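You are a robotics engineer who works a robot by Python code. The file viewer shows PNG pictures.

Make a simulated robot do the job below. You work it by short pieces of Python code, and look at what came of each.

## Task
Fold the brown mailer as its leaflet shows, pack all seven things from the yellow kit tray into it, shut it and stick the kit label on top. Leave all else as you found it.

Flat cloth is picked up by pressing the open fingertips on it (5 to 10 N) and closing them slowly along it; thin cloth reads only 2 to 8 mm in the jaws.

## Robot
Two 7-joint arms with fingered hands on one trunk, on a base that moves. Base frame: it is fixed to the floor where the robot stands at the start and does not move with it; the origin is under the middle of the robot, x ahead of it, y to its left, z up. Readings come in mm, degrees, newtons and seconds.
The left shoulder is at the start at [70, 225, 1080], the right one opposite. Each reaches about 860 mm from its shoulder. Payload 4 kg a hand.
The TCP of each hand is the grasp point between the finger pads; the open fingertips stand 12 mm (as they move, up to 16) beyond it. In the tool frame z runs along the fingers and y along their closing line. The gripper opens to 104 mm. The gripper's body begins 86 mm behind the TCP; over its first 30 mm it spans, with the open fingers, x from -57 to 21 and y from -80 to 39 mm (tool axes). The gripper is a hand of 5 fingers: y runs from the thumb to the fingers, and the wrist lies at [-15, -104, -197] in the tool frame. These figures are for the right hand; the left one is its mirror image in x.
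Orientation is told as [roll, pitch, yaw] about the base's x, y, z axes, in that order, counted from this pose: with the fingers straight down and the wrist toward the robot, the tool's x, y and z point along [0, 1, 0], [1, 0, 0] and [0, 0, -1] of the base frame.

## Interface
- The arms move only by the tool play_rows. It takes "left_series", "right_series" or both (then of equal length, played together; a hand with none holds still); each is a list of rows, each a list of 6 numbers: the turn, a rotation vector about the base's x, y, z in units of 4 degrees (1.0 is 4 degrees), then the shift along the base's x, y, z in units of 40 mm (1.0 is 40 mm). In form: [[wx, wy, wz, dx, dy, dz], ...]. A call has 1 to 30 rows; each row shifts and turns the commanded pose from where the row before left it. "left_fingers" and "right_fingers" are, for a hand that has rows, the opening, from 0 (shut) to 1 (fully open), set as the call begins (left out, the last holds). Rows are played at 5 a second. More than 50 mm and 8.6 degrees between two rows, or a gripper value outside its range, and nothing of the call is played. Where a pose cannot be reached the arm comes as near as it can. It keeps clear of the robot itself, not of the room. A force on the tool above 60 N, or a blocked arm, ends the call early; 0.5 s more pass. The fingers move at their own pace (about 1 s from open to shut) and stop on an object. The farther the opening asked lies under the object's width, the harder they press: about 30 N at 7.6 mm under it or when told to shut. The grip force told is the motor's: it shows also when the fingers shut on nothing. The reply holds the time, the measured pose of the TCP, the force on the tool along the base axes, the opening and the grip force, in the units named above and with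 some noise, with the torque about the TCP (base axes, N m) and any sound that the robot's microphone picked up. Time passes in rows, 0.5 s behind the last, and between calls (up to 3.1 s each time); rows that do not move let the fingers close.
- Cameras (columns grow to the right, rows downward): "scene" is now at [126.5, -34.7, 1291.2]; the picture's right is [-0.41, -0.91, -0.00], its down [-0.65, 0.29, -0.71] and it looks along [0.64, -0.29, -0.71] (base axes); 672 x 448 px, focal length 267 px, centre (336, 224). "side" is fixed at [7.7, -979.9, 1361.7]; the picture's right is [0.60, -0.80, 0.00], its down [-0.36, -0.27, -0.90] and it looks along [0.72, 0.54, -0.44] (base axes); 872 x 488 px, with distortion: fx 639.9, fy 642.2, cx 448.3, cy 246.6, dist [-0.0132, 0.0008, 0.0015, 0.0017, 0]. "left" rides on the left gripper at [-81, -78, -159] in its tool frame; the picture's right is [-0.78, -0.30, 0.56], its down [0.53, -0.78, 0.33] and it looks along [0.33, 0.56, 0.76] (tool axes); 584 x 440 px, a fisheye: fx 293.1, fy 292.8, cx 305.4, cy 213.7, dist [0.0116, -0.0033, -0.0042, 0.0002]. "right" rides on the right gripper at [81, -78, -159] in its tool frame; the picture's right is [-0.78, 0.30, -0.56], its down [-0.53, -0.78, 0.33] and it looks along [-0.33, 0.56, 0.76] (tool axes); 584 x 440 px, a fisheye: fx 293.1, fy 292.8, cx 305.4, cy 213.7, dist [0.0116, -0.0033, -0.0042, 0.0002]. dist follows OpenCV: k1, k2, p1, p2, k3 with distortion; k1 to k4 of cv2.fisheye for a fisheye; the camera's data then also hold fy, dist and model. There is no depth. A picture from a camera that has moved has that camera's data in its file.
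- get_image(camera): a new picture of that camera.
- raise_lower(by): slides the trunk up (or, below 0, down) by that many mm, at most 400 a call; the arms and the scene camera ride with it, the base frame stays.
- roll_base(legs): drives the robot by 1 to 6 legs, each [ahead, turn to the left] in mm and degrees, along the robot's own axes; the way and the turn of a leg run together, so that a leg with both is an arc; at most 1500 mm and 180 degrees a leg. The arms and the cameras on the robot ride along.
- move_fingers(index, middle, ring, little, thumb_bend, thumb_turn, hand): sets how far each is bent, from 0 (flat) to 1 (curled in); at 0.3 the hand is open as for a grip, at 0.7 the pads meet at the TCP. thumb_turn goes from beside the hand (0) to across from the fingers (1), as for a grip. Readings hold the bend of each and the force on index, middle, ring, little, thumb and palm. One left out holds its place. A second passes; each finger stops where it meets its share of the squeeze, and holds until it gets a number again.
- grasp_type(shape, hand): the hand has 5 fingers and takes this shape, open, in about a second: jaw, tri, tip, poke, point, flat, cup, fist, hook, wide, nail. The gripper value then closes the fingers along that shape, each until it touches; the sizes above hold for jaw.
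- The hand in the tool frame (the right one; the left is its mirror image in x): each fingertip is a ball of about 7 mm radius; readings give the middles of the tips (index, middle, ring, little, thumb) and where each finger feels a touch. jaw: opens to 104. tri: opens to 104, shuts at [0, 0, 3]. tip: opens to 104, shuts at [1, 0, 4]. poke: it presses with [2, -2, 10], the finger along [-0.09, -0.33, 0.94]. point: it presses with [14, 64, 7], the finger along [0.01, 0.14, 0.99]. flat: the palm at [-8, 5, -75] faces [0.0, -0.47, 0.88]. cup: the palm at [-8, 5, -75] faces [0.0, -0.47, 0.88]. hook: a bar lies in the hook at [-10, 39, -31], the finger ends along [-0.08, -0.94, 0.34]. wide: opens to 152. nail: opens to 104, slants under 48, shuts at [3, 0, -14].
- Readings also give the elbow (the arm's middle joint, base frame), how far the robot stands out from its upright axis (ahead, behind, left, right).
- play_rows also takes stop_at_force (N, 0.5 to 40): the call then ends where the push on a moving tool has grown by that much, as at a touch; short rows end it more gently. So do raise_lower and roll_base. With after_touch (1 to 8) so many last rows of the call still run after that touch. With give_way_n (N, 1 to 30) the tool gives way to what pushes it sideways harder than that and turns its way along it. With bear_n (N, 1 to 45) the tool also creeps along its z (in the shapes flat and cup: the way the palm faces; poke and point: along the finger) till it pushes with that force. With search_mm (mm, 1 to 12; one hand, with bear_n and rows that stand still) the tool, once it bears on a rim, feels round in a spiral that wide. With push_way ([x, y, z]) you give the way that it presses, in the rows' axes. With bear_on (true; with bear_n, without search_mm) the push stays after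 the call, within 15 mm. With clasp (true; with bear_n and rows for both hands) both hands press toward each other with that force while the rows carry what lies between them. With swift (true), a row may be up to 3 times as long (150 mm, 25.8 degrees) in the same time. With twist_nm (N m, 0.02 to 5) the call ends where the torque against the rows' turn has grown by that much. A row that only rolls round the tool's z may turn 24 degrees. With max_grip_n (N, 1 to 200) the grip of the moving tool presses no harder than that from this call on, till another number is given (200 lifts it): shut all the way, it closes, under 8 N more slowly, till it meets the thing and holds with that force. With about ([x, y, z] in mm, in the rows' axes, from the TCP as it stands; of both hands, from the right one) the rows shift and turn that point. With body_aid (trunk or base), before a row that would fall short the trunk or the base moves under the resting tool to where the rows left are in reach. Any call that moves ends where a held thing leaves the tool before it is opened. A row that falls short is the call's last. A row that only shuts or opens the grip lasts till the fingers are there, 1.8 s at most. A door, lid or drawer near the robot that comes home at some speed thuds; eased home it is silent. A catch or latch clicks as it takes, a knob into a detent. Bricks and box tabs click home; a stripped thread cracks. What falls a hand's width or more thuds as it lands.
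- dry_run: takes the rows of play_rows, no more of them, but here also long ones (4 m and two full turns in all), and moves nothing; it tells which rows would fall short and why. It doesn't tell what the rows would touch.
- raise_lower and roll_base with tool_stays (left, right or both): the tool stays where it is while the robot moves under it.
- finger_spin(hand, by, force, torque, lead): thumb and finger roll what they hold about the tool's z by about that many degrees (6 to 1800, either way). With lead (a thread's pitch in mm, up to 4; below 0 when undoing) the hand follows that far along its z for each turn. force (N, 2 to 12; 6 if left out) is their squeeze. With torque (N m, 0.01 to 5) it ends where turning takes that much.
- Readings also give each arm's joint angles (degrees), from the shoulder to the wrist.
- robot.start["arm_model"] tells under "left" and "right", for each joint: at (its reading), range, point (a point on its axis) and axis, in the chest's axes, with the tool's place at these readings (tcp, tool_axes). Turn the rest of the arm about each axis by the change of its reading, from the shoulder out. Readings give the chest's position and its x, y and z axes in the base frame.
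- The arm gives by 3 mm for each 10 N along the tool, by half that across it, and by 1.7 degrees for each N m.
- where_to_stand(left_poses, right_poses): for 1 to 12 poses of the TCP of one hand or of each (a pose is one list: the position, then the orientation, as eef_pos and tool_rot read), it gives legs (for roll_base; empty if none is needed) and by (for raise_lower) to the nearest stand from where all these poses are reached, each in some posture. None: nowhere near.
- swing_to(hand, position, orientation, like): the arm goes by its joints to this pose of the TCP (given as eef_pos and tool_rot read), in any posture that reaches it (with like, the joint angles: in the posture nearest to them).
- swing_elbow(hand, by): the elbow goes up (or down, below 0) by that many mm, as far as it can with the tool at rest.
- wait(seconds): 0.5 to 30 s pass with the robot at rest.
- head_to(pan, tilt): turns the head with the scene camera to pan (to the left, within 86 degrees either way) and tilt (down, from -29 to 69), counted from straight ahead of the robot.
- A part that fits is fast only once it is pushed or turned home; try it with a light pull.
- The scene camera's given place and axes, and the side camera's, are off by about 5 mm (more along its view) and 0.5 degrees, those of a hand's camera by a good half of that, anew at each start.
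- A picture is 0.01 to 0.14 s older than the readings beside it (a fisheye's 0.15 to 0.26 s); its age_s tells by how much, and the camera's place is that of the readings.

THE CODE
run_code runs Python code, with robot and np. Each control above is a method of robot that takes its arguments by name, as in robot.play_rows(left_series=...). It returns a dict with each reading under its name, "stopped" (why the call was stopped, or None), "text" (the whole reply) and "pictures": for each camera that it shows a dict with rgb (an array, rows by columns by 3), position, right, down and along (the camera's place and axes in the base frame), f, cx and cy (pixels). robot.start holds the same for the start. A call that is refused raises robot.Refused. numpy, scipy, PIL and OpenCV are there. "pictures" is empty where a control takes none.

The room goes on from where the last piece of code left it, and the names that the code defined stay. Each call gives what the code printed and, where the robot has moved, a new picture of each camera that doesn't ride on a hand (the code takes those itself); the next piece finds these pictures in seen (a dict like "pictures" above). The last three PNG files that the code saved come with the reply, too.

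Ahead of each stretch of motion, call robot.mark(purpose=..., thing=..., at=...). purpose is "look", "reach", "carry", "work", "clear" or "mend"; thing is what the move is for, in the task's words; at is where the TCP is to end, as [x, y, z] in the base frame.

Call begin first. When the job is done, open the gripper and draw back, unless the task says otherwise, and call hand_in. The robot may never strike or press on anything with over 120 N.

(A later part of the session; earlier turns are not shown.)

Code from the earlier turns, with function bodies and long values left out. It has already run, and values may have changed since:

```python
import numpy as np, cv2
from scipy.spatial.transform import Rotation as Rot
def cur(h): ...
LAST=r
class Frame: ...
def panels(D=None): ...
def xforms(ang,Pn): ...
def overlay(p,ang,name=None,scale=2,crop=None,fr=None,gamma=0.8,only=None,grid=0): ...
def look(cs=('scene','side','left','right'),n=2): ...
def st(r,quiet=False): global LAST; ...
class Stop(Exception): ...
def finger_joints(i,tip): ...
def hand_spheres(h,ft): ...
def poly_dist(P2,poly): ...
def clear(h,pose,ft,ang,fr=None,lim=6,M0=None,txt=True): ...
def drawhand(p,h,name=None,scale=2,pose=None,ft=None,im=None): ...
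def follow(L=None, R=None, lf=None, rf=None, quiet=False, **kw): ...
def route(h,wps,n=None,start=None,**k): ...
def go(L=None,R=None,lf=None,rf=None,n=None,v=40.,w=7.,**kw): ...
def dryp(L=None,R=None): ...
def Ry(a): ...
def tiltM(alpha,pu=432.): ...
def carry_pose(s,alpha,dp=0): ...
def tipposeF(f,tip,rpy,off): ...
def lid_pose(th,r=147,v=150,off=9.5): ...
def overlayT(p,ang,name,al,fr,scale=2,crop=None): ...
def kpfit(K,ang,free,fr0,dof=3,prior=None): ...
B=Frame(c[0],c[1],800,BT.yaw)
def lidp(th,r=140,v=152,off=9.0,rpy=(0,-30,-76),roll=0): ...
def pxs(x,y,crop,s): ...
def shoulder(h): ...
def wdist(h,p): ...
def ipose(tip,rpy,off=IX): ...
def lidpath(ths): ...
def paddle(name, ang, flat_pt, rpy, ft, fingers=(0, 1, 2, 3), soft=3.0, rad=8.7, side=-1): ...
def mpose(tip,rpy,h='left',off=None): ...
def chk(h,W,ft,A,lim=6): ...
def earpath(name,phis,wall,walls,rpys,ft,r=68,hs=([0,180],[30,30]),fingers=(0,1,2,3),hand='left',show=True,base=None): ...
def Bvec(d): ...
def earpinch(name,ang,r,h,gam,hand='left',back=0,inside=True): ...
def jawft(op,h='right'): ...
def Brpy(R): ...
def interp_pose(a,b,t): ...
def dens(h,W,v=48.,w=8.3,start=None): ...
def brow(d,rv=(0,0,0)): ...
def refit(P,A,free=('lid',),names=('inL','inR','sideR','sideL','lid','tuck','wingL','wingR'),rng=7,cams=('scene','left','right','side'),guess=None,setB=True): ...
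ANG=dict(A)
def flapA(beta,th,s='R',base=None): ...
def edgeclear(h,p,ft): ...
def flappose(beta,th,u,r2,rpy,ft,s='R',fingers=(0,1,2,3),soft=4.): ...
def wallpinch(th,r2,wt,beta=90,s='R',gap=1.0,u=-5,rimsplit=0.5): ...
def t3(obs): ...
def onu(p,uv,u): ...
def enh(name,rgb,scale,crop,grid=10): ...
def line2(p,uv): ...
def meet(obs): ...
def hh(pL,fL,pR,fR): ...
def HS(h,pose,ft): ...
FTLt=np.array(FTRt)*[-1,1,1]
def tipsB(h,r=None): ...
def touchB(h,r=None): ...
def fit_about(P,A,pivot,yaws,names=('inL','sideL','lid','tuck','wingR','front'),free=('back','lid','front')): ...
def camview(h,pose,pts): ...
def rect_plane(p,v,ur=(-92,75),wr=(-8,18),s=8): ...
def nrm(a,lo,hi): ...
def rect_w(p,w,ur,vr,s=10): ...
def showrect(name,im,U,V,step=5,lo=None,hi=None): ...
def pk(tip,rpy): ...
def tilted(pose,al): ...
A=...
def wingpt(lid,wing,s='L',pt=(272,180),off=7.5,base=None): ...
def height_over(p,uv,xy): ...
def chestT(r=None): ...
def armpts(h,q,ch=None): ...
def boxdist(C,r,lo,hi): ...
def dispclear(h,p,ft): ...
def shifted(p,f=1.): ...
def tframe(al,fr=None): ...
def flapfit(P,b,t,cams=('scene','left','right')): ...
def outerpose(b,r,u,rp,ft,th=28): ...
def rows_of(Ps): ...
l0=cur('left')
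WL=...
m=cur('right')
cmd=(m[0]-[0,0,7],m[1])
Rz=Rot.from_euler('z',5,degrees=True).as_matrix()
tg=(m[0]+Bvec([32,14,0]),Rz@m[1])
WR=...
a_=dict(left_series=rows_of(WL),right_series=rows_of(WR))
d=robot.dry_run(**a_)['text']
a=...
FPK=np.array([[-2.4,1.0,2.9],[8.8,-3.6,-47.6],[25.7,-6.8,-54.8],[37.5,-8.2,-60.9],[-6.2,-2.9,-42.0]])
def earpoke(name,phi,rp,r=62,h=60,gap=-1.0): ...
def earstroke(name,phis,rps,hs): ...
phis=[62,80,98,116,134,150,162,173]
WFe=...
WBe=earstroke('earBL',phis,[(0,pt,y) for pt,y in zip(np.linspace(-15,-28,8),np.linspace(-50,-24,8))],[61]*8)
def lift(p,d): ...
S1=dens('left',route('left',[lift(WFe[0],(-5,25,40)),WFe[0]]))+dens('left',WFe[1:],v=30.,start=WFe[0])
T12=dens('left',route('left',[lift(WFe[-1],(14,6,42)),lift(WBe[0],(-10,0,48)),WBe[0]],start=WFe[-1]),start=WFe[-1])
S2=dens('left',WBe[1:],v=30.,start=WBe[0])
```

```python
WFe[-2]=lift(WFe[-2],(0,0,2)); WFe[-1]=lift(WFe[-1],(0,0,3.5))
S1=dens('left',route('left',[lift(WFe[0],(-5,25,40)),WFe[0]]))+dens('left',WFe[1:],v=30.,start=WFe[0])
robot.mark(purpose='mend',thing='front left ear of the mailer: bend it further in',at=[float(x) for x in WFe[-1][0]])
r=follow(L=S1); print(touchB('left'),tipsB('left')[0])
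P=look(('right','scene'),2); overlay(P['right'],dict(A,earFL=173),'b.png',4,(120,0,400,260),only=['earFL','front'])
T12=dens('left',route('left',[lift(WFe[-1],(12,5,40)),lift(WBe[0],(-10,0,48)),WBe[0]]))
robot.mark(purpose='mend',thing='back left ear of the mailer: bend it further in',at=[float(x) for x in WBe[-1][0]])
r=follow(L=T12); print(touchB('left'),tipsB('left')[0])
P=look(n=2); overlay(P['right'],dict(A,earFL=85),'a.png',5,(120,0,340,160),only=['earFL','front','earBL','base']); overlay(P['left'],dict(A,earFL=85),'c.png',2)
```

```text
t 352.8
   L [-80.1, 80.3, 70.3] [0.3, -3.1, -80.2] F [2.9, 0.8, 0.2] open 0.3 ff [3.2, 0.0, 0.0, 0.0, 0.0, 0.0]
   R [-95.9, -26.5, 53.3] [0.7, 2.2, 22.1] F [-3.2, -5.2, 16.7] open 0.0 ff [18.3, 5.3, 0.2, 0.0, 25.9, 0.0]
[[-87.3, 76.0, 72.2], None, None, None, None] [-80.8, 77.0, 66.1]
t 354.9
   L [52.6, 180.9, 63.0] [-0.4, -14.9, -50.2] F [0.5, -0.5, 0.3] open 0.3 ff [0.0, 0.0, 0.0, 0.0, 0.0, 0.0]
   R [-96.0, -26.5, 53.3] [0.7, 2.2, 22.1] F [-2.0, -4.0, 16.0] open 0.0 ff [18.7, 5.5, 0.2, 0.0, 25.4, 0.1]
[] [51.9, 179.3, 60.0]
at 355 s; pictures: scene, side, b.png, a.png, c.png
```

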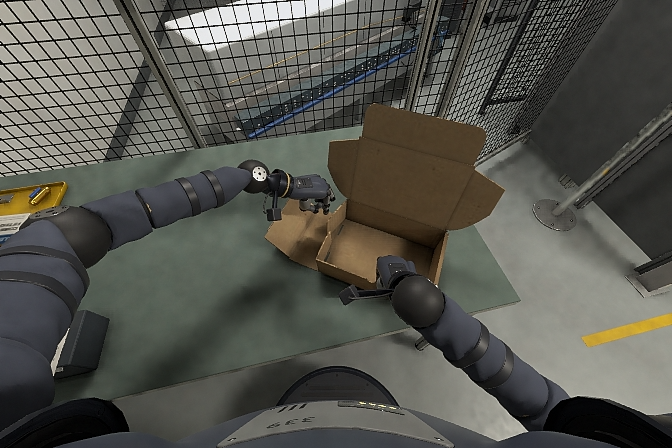

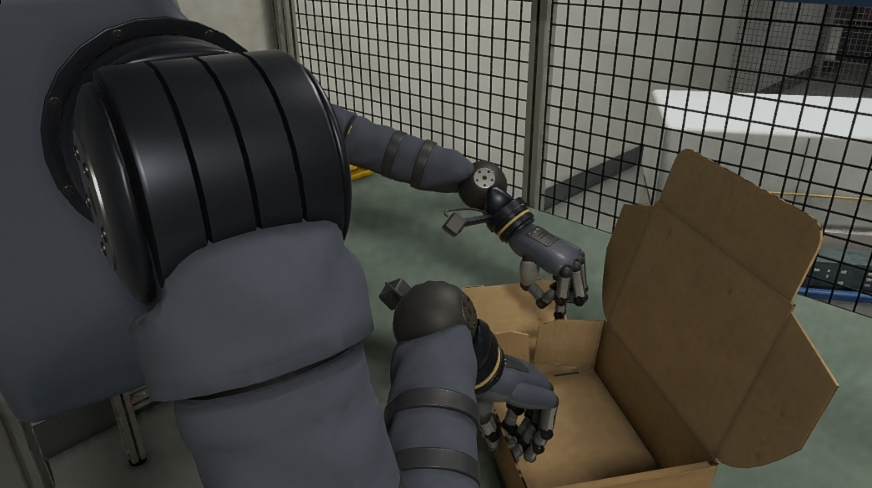

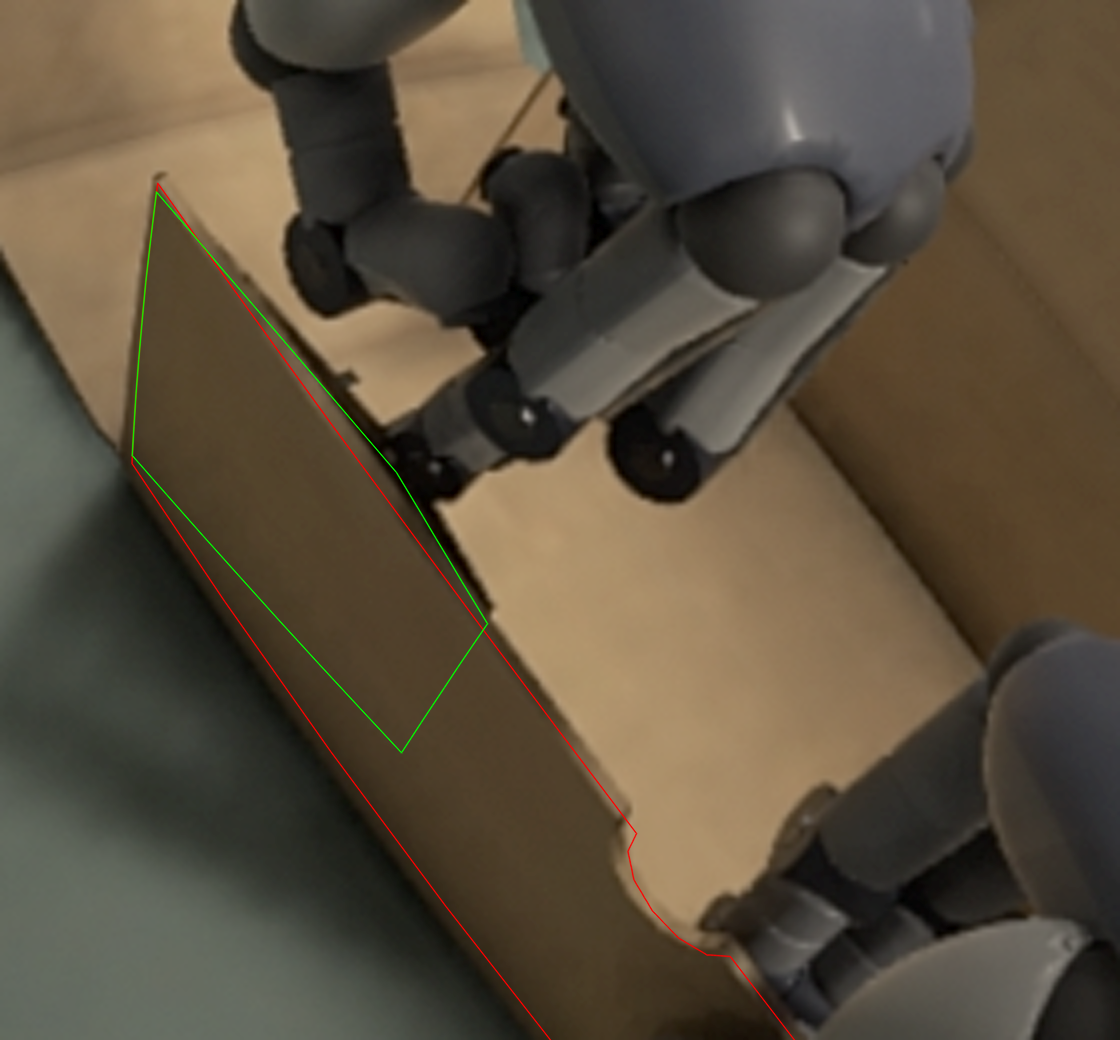

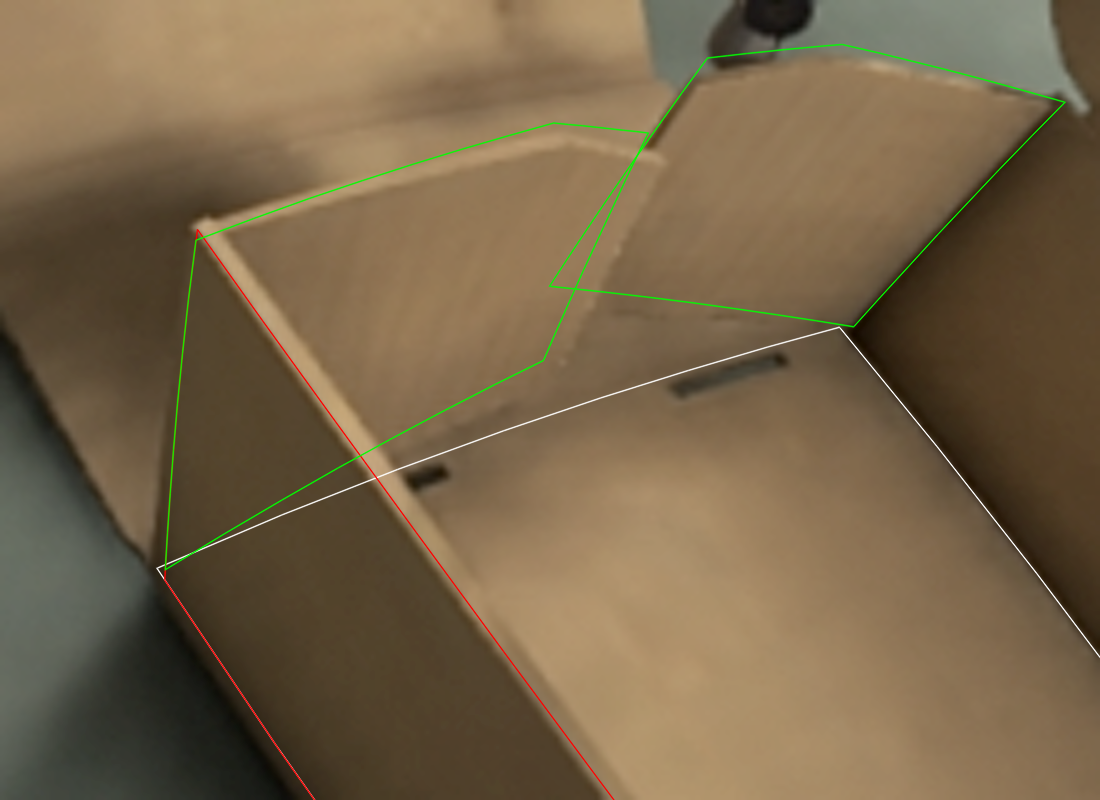

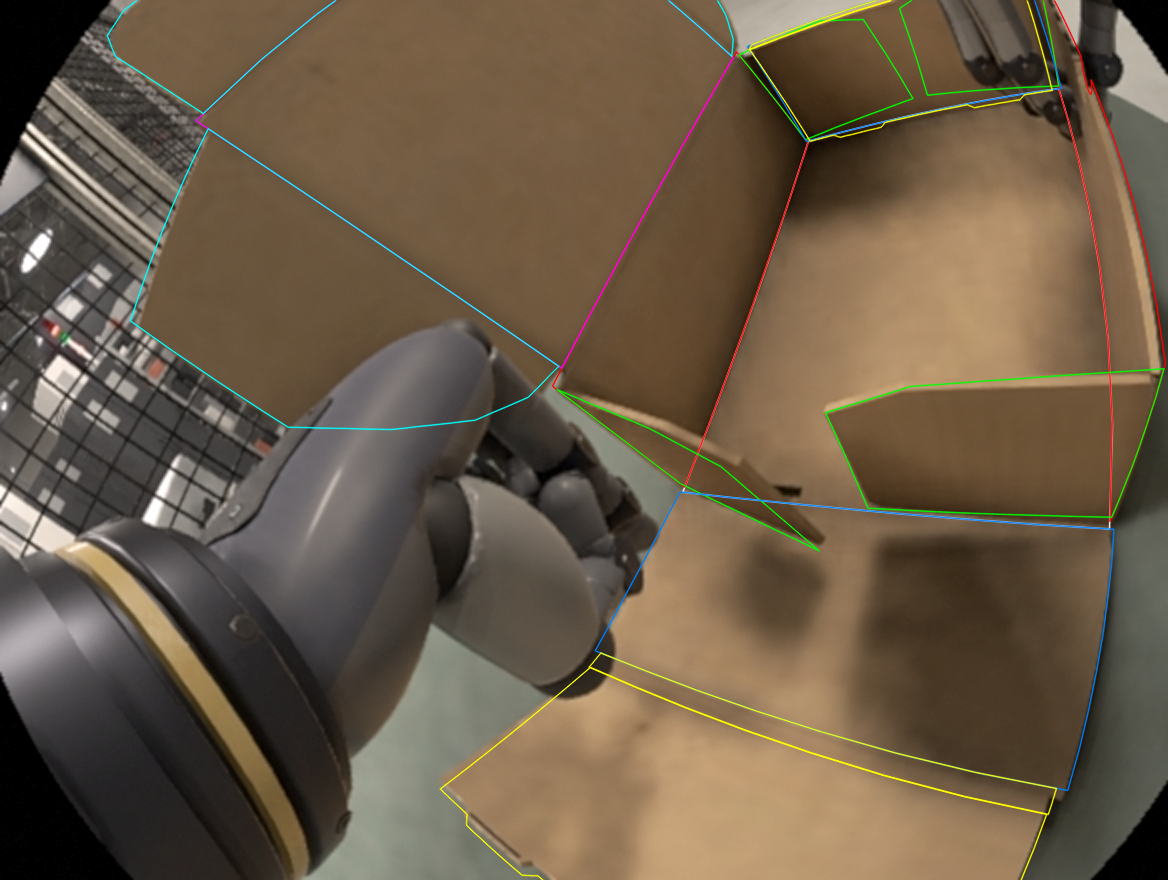

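```python
r=follow(L=dens('left',WBe[1:],v=30.)); print(touchB('left'),tipsB('left')[0])
A.update(earFL=87.5,earBL=87); ANG.update(A)
rp=(0,-18,-72)
pre=mpose((-75,318,118),rp)
W=dens('left',route('left',[lift(WBe[-1],(-12,5,42)),B.pose([-10,250,115],[0,-20,-52]),B.pose([-100,385,72],list(rp))]))
print([wdist('left',p) for p in W],[dispclear('left',p,FTLt) for p in W[-3:]]); d=dryp(L=W); print(d)
for p in W: print(clear('left',p,FPK,A,lim=5),end='|')
print(clear('left',W[-1],FTLt,A,lim=25),B.l(W[-1][0]+W[-1][1]@FTLt[1]))
if 'every row' in d:
    robot.mark(purpose='reach',thing='left outer wall of the mailer, from below',at=[float(x) for x in W[-1][0]])
    r=follow(L=W); r=st(robot.grasp_type(shape='flat',hand='left'))
    P=look(n=3)
    a=refit(P,A,free=('front','back','lid','sideL','inL','earFL','earBL'),names=('inL','sideL','lid','tuck','wingR','wingL','front','sideR','earFL','earBL'),rng=6)
    overlay(P['right'],a,'a.png',5,(120,0,340,160),only=['earFL','front','earBL','base']); overlay(P['scene'],a,'b.png',6,(240,170,400,290))
```

```text
t 356.9
   L [73.5, 78.5, 62.6] [-0.1, -28.2, -24.0] F [-1.3, 0.6, -0.8] open 0.3 ff [0.7, 0.0, 0.0, 0.0, 0.0, 0.0]
   R [-95.9, -26.5, 53.2] [0.7, 2.2, 22.1] F [-2.6, -5.4, 16.6] open 0.0 ff [18.8, 5.5, 0.2, 0.0, 25.4, 0.0]
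[[81.8, 74.8, 60.7], None, None, None, None] [74.5, 76.1, 60.4]
[np.float64(469.0), np.float64(450.0), np.float64(450.0), np.float64(456.0), np.float64(468.0), np.float64(484.0), np.float64(499.0), np.float64(516.0), np.float64(535.0), np.float64(555.0), np.float64(565.0)] [np.float64(231.0), np.float64(200.0), np.float64(186.0)]
every row is in reach
||||||||||| [-60.70762731 298.372832   122.79737407]
t 360.4
   L [-100.6, 384.6, 72.7] [0.3, -18.4, -71.8] F [-1.9, -0.3, -0.7] open 0.3 ff [0.0, 0.0, 0.0, 0.0, 0.1, 0.1]
   R [-95.9, -26.4, 53.1] [0.6, 2.1, 22.0] F [-1.5, -3.7, 15.7] open 0.0 ff [18.8, 5.6, 0.1, 0.1, 25.2, 0.0]
t 361.3
   L [-100.5, 383.9, 73.0] [0.2, -18.2, -71.8] F [0.1, -0.6, -0.1] open 0.3 ff [0.1, 0.1, 0.1, 0.0, 0.0, 0.0]
   R [-95.9, -26.4, 53.1] [0.6, 2.1, 22.0] F [-2.0, -3.1, 15.6] open 0.0 ff [18.6, 5.5, 0.2, 0.1, 25.3, 0.0]
pose [ 570.2 -742.4  -41.2] {'front': np.float64(83.5), 'back': np.float64(83.0), 'lid': np.float64(-7.4), 'sideL': np.float64(7.0), 'inL': np.float64(17.2), 'earFL': np.float64(87.5), 'earBL': np.float64(84.8)} n [46, 7, 33] rms 0.55
at 361 s; pictures: scene, side, a.png, b.png
```

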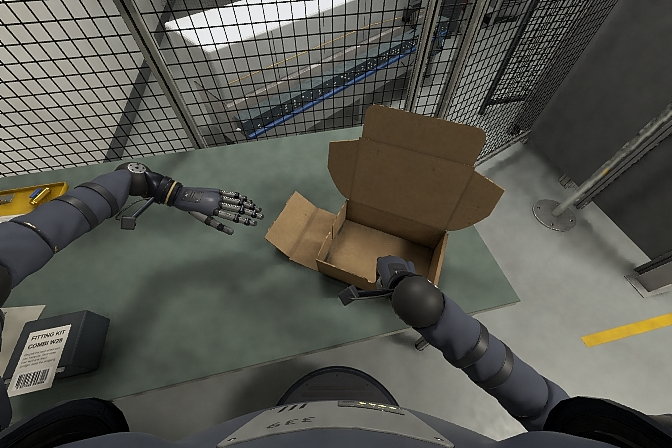

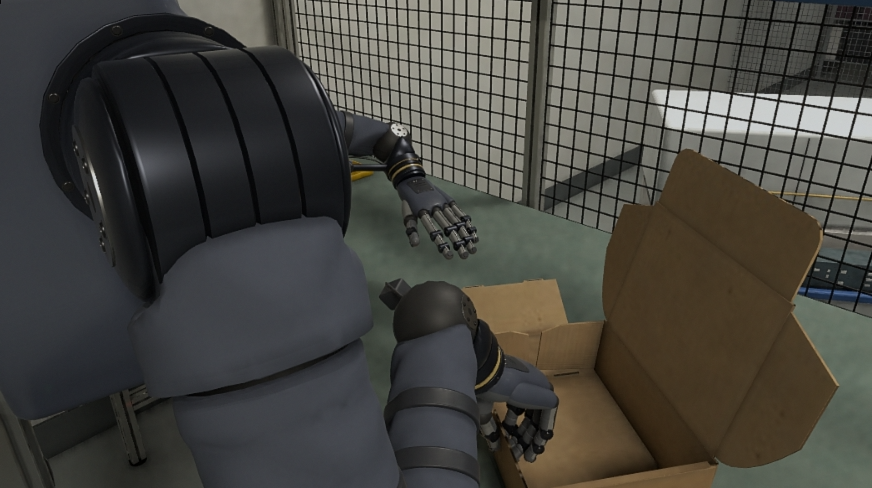

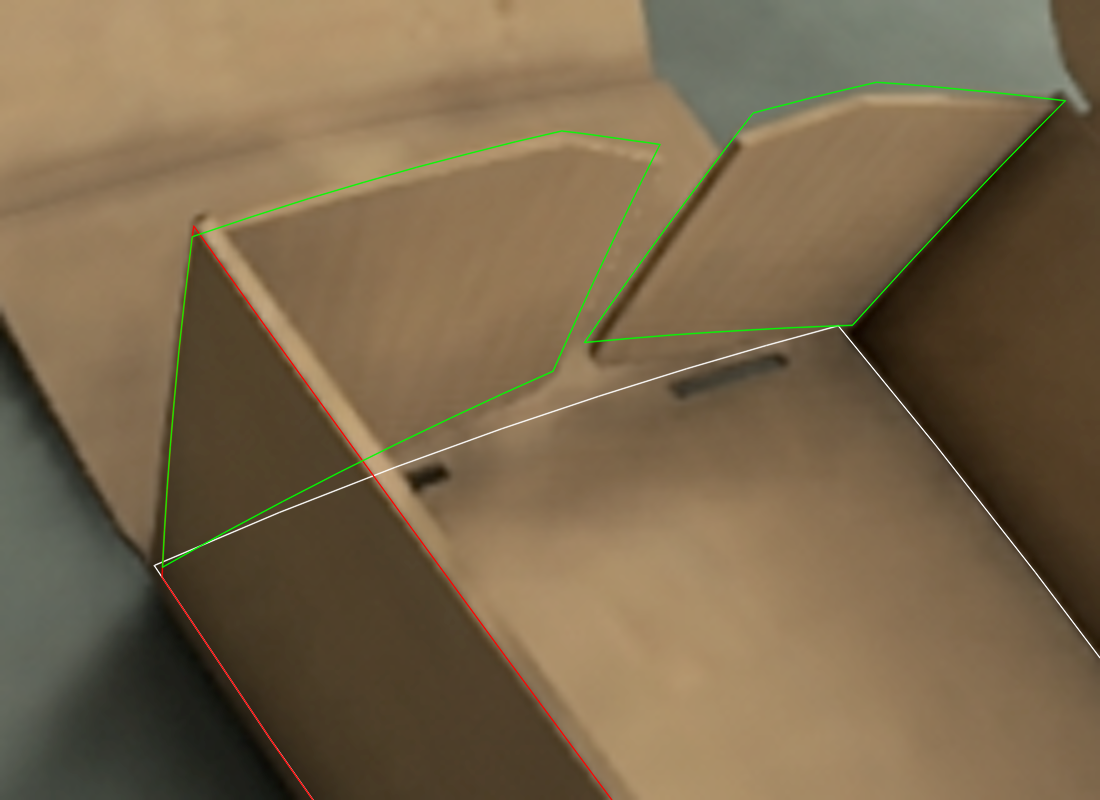

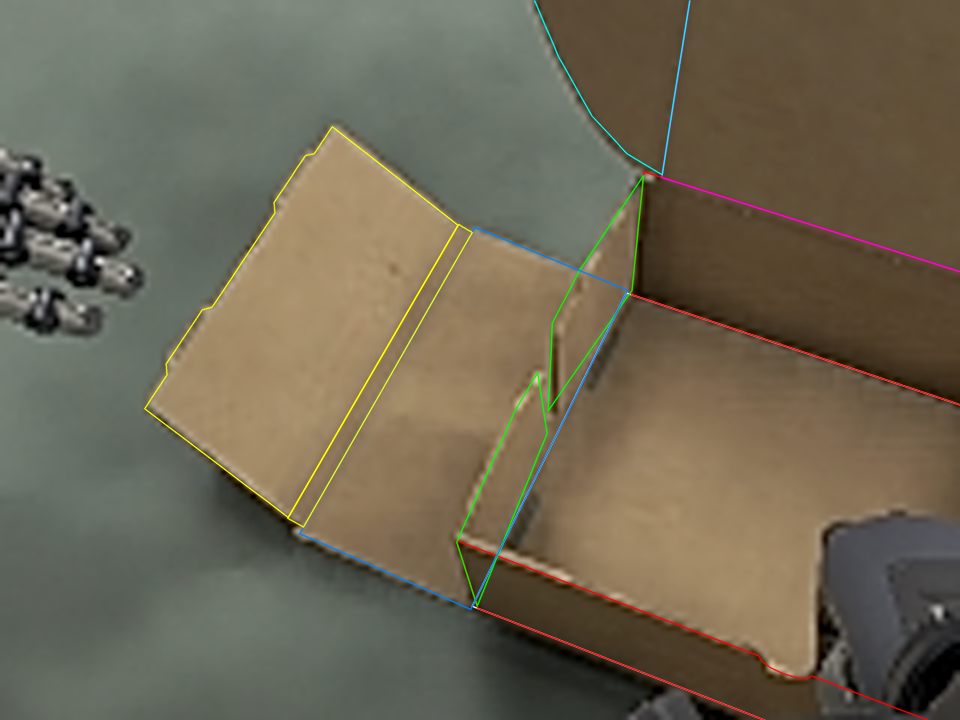

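```python
A.update(back=83.0,lid=-7.4); ANG.update(A)
m=cur('right'); unl=(m[0]+Bvec([0.5,1.5,0]),m[1]); cmd=(unl[0]-[0,0,7.5],m[1])
o=B.o+Bvec([0.5,1.5,0]); B.set(o[0],o[1],800,B.yaw)
up=[cmd,unl]+[tilted(unl,x) for x in (3,7,11)]
l0=cur('left'); rp=(0,-18,-74)
WL=dens('left',[mpose((-72,322,92),rp),mpose((-80,325,52),rp),mpose((-78,308,20),rp),mpose((-68,272,16),rp),mpose((-60,238,15.5),(0,-18,-77)),mpose((-54,215,15.5),(0,-18,-79)),mpose((-52,207,15.5),(0,-18,-80))],v=44.)
print(len(WL),[wdist('left',p) for p in WL])
RR=[cmd]*(len(WL)-7)+up+[up[-1]]*3
a_=dict(right_series=rows_of(RR),left_series=rows_of([l0]+WL)); d=robot.dry_run(**a_)['text']; print(d[:120])
if 'every row' in d:
    robot.mark(purpose='work',thing='the mailer: tip it so that the fingers pass under its left outer wall',at=[float(x) for x in WL[-1][0]])
    r=st(robot.play_rows(**a_)); print(touchB('left'),tipsB('left')[:3])
    if np.linalg.norm(r['left_contact_force'])<3:
        q1=outerpose(28,68,-42,(0,-17,-83),FTLt); l1=WL[-1]
        robot.mark(purpose='work',thing='left side wall of the mailer: fold it up',at=[float(x) for x in q1[0]])
        r=st(robot.play_rows(right_series=rows_of(up[::-1]),left_series=rows_of([interp_pose(l1,q1,t) for t in (0,0.25,0.5,0.75,1)]))); print(touchB('left'),tipsB('left')[:3])
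    P=look(n=2); a=flapA(26,31,'L')
    a=refit(P,a,free=('front','back','lid','sideL','inL'),names=('inL','sideL','lid','tuck','wingR','wingL','front','sideR'),rng=7)
    overlay(P['scene'],a,'a.png',6,(240,170,400,290)); overlay(P['right'],a,'b.png',2)
```

```text
7 [np.float64(596.0), np.float64(612.0), np.float64(619.0), np.float64(605.0), np.float64(600.0), np.float64(599.0), np.float64(599.0)]
every row is in reach
left fingertips at the last pose, as now bent (base frame): [[659.0, -530.0, 810.0], [670.0, -550.
t 363.9
   L [-81.3, 298.6, -34.0] [-0.3, -17.8, -80.0] F [-0.3, -0.8, 0.1] open 0.3 ff [0.0, 0.0, 0.1, 0.1, 0.1, 0.1]
   R [-82.6, -29.5, 86.6] [4.5, 12.3, 22.6] F [-0.8, -0.0, 0.7] open 0.0 ff [19.4, 4.0, 0.2, 0.0, 23.4, 0.0]
[] [[-78.5, 214.1, 13.5], [-54.5, 206.7, 16.0], [-33.5, 219.6, 18.3]]
t 365.1
   L [-62.0, 291.4, -27.1] [-0.2, -16.6, -83.0] F [1.2, 1.5, -1.8] open 0.3 ff [0.1, 2.2, 0.0, 0.0, 0.1, 0.1]
   R [-93.9, -29.5, 52.4] [0.7, 1.9, 22.1] F [1.7, -3.7, 18.8] open 0.0 ff [22.6, 6.1, 0.0, 0.1, 25.5, 0.0]
[None, [-42.5, 209.9, 38.6], None, None, None] [[-63.6, 205.9, 18.6], [-40.9, 197.8, 20.3], [-18.3, 209.0, 23.5]]
pose [ 572.6 -741.9  -41.7] {'front': np.float64(83.5), 'back': np.float64(82.5), 'lid': np.float64(-5.7), 'sideL': np.float64(29.2), 'inL': np.float64(16.6)} n [35, 29] rms 0.69
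at 365 s; pictures: scene, side, a.png, b.png
```

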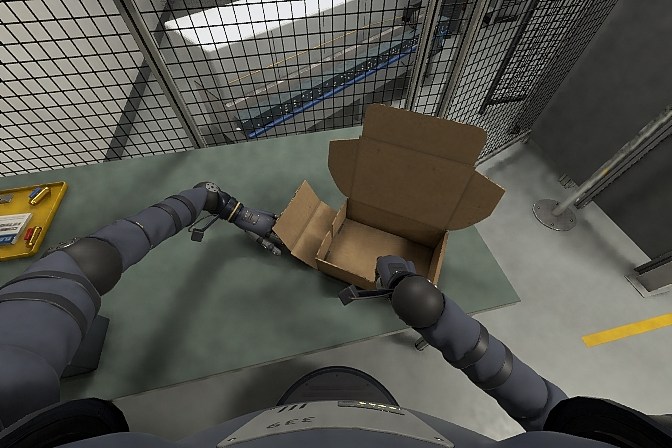

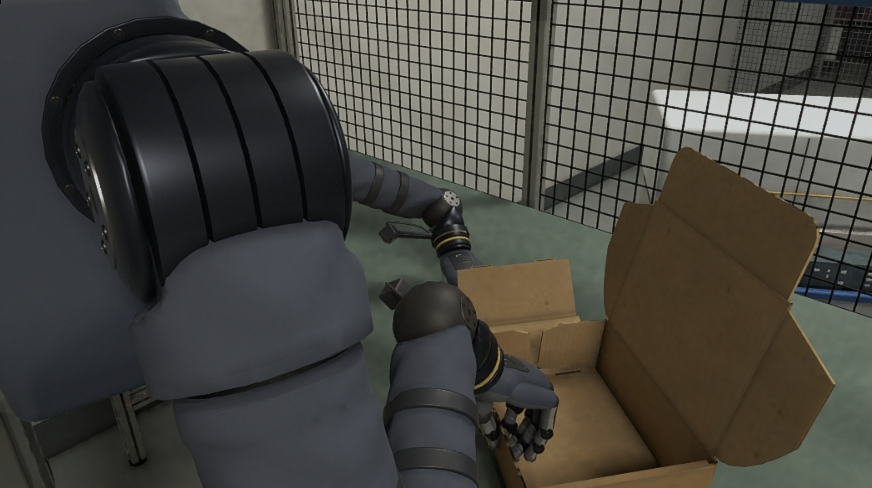

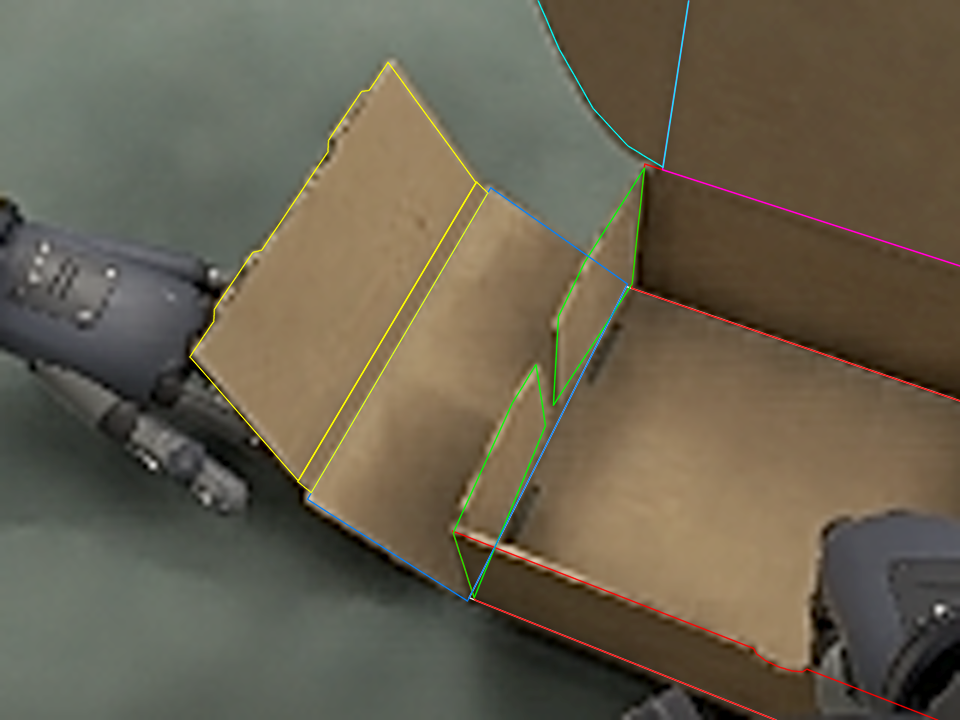

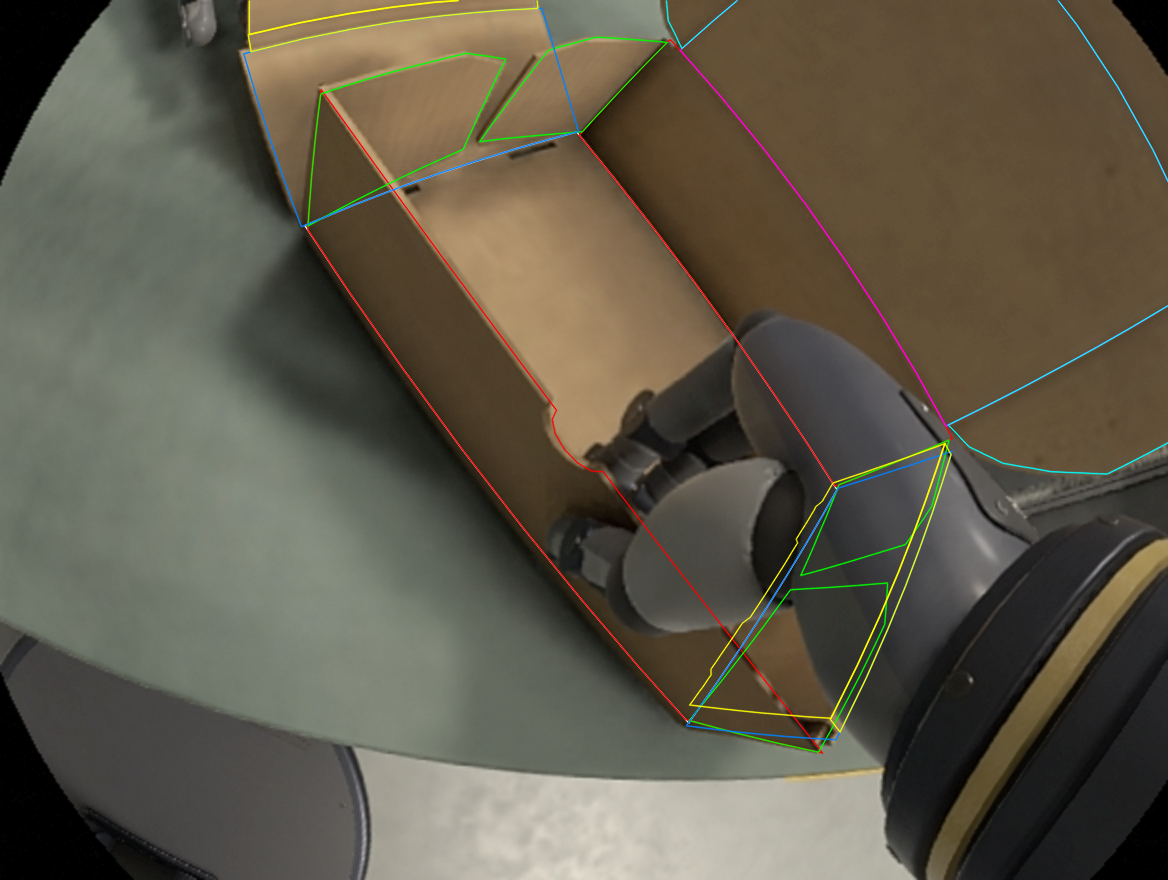

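```python
st2=[(42,68,-35,(0,-15,-85)),(56,69,-27,(0,-12,-87)),(68,70,-20,(0,-10,-89)),(78,71,-14,(0,-8,-90))]
WF=[outerpose(b,r_,u,rp,FTLt,th=31) for b,r_,u,rp in st2]
d=dryp(L=dens('left',WF)); print(d)
robot.mark(purpose='work',thing='left side wall of the mailer: fold it up',at=[float(x) for x in WF[-1][0]])
r=follow(L=dens('left',WF,v=22.)); print(touchB('left'),tipsB('left')[:3])
tt=touchB('left')
if tt and any(t is not None for t in tt) and np.linalg.norm(r['left_contact_force'])<7:
    r=st(robot.grasp_type(shape='jaw',hand='left')); print(touchB('left'),tipsB('left'))
P=look(n=2); a=flapA(48,35,'L')
a=refit(P,a,free=('sideL','inL'),names=('inL','sideL','lid','tuck','wingR','wingL','front','sideR'),rng=8)
overlay(P['scene'],a,'a.png',6,(240,170,400,290)); overlay(P['right'],a,'b.png',2); overlay(P['left'],a,'c.png',2)
```

```text
every row is in reach
t 366.9
   L [-23.4, 265.3, 34.0] [0.2, -8.0, -90.1] F [-1.2, 0.9, -0.8] open 0.3 ff [0.0, 1.7, 0.0, 0.0, 0.0, 0.0]
   R [-94.8, -32.5, 52.3] [0.7, 1.9, 22.5] F [1.9, -4.1, 16.2] open 0.0 ff [24.7, 4.8, 0.0, 0.0, 26.5, 0.0]
[None, [-16.7, 154.4, 70.1], None, None, None] [[-35.4, 175.1, 67.4], [-12.6, 162.6, 68.1], [9.6, 171.6, 71.2]]
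t 367.9
   L [-23.9, 265.0, 32.7] [0.1, -8.2, -90.1] F [-0.2, -0.5, -0.3] open 99.1 ff [0.1, 0.4, 0.0, 0.0, 0.1, 0.0]
   R [-94.9, -32.6, 52.3] [0.7, 1.9, 22.5] F [1.1, -3.3, 17.3] open 0.0 ff [24.5, 4.7, 0.0, 0.1, 26.6, 0.0]
[None, [-12.6, 196.1, 64.0], None, None, None] [[-29.8, 209.7, 36.4], [-13.1, 204.9, 37.7], [3.6, 203.0, 42.0], [21.0, 208.7, 62.2], [-30.4, 318.5, 20.9]]
pose [ 571.1 -741.3  -41.8] {'sideL': np.float64(48.7), 'inL': np.float64(14.5)} n [35, 1, 32] rms 0.67
at 368 s; pictures: scene, side, a.png, b.png, c.png
```

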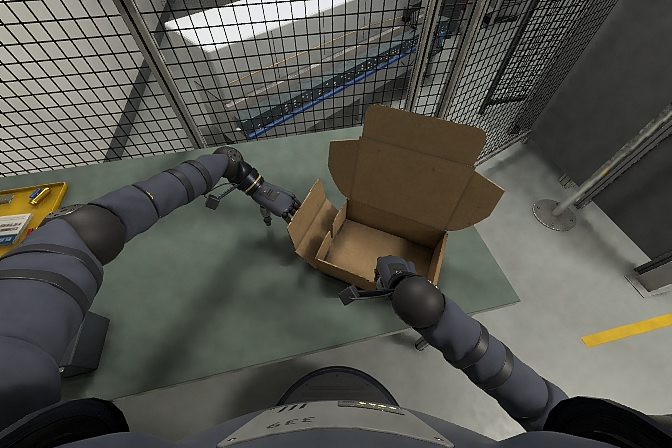

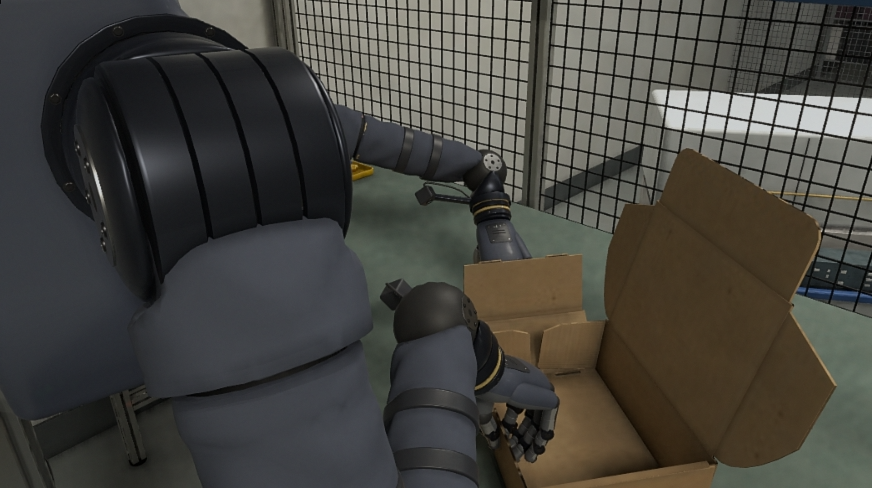

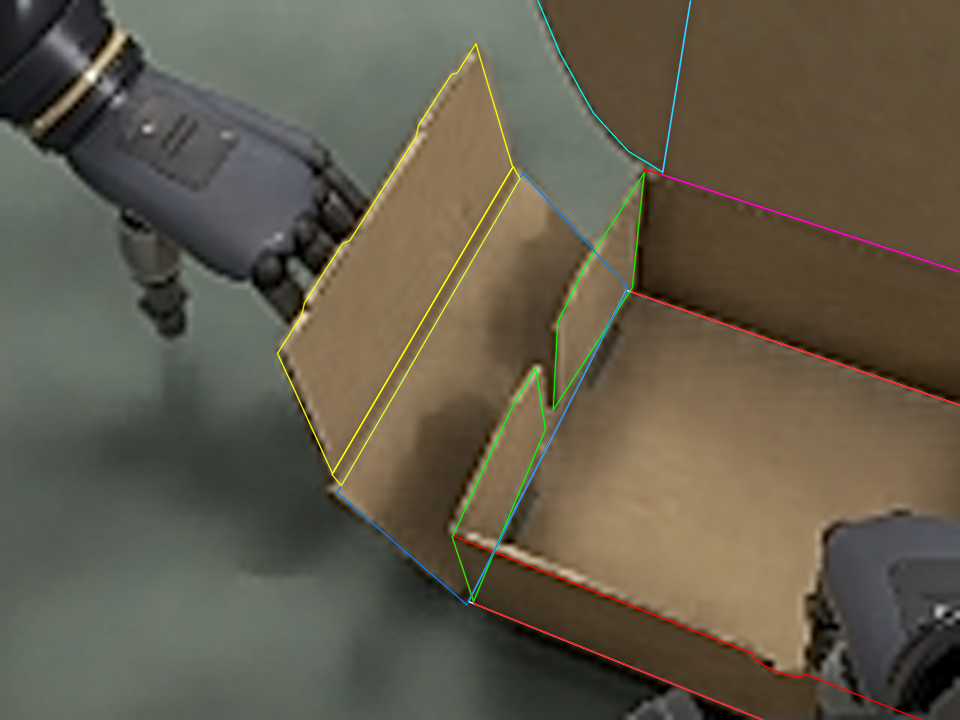

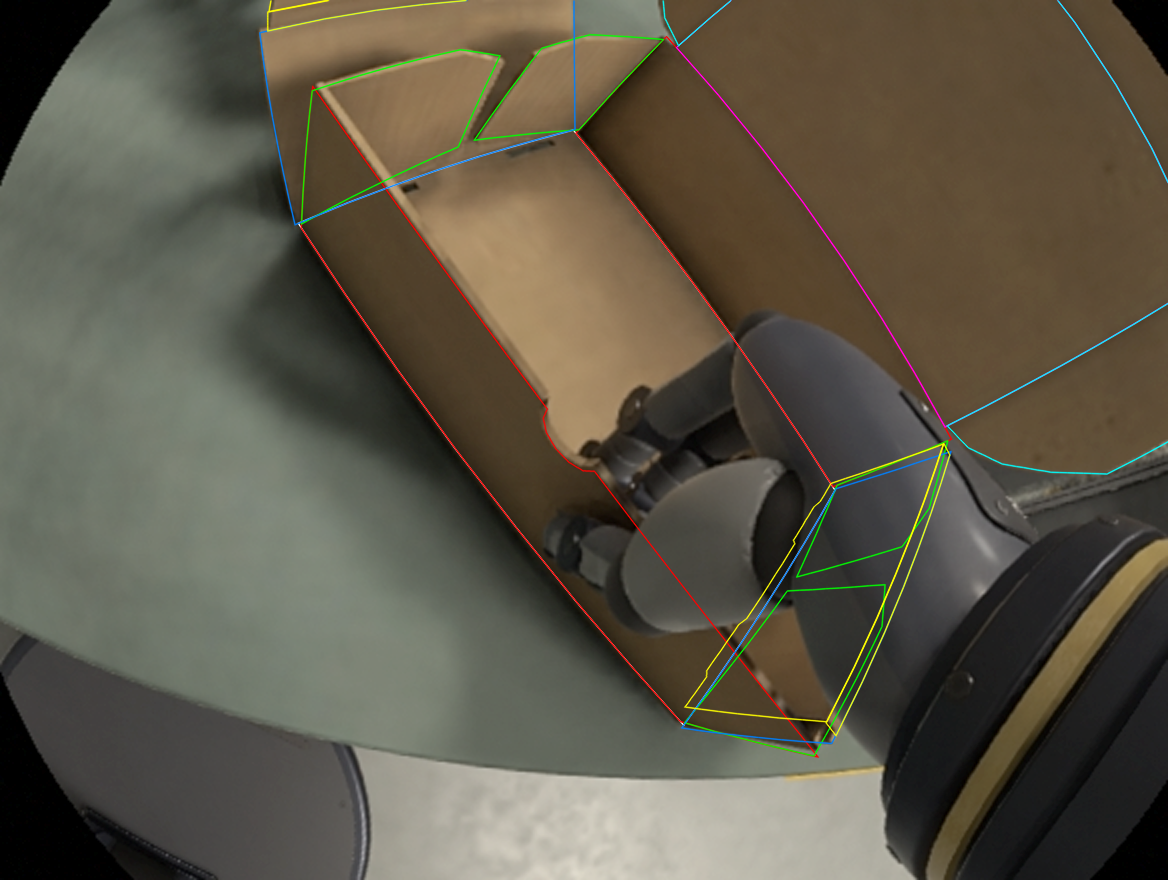

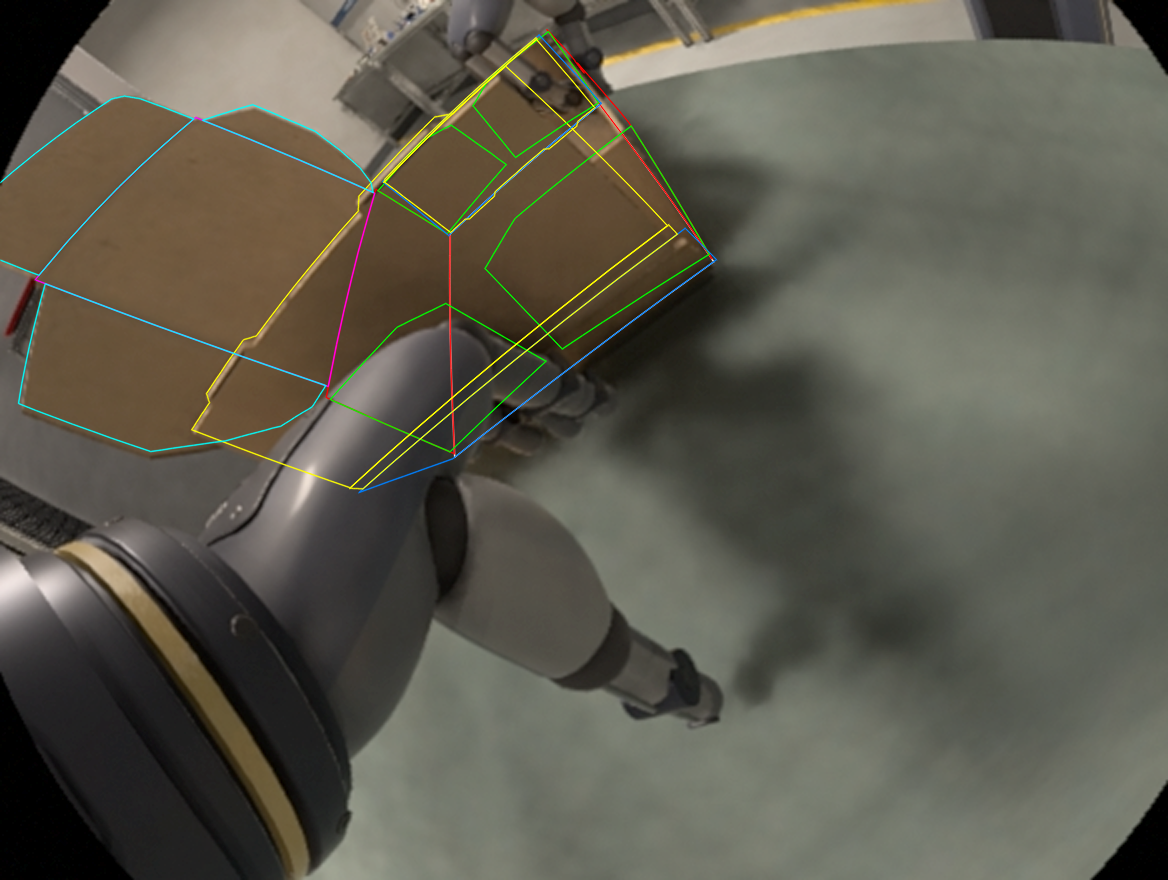

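```python
FJ=jawft(0.35,'left')
cage=[(46,36,4,-17),(53,38,7,-26),(63,42,10,-35),(75,46,11,-43),(86,52,12,-47)]
WC=[flappose(b,t,-3,r2,(0,pt,-90),FJ,s='L',fingers=(0,1,2)) for b,t,r2,pt in cage]
WP=[wallpinch(th,r2,wt,s='L',u=2)[0] for th,r2,wt in [(75,23,68),(90,26,67),(105,31,64)]]
W=dens('left',WC+WP,v=24.)
print(len(W),dryp(L=W),[wdist('left',p) for p in W])
robot.mark(purpose='work',thing='left inner wall of the mailer: fold it down',at=[float(x) for x in W[-1][0]])
r=follow(L=W,lf=0.36,max_grip_n=20); print(touchB('left'),tipsB('left'))
P=look(n=2); a=flapA(90,105,'L')
overlay(P['scene'],a,'a.png',6,(260,170,420,290)); overlay(P['right'],a,'b.png',4,(110,0,390,220))
```

```text
15 every row is in reach [np.float64(591.0), np.float64(591.0), np.float64(598.0), np.float64(605.0), np.float64(610.0), np.float64(616.0), np.float64(619.0), np.float64(622.0), np.float64(622.0), np.float64(623.0), np.float64(623.0), np.float64(613.0), np.float64(603.0), np.float64(593.0), np.float64(585.0)]
t 371.8
   L [2.0, 124.6, 84.8] [0.3, -27.1, -90.1] F [-0.0, 2.4, 3.1] open 38.4 ff [0.0, 3.0, 0.0, 0.0, 0.8, 0.1]
   R [-93.2, -32.3, 52.2] [0.7, 1.9, 22.6] F [0.9, -3.2, 17.3] open 0.0 ff [24.3, 4.9, 0.0, 0.0, 26.4, 0.0]
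[None, [13.1, 98.3, 85.9], None, None, [2.0, 141.3, 69.8]] [[-3.7, 99.5, 92.9], [12.5, 101.3, 93.0], [29.7, 101.2, 97.4], [43.8, 104.5, 109.2], [2.5, 147.3, 69.7]]
at 372 s; pictures: scene, side, a.png, b.png
```

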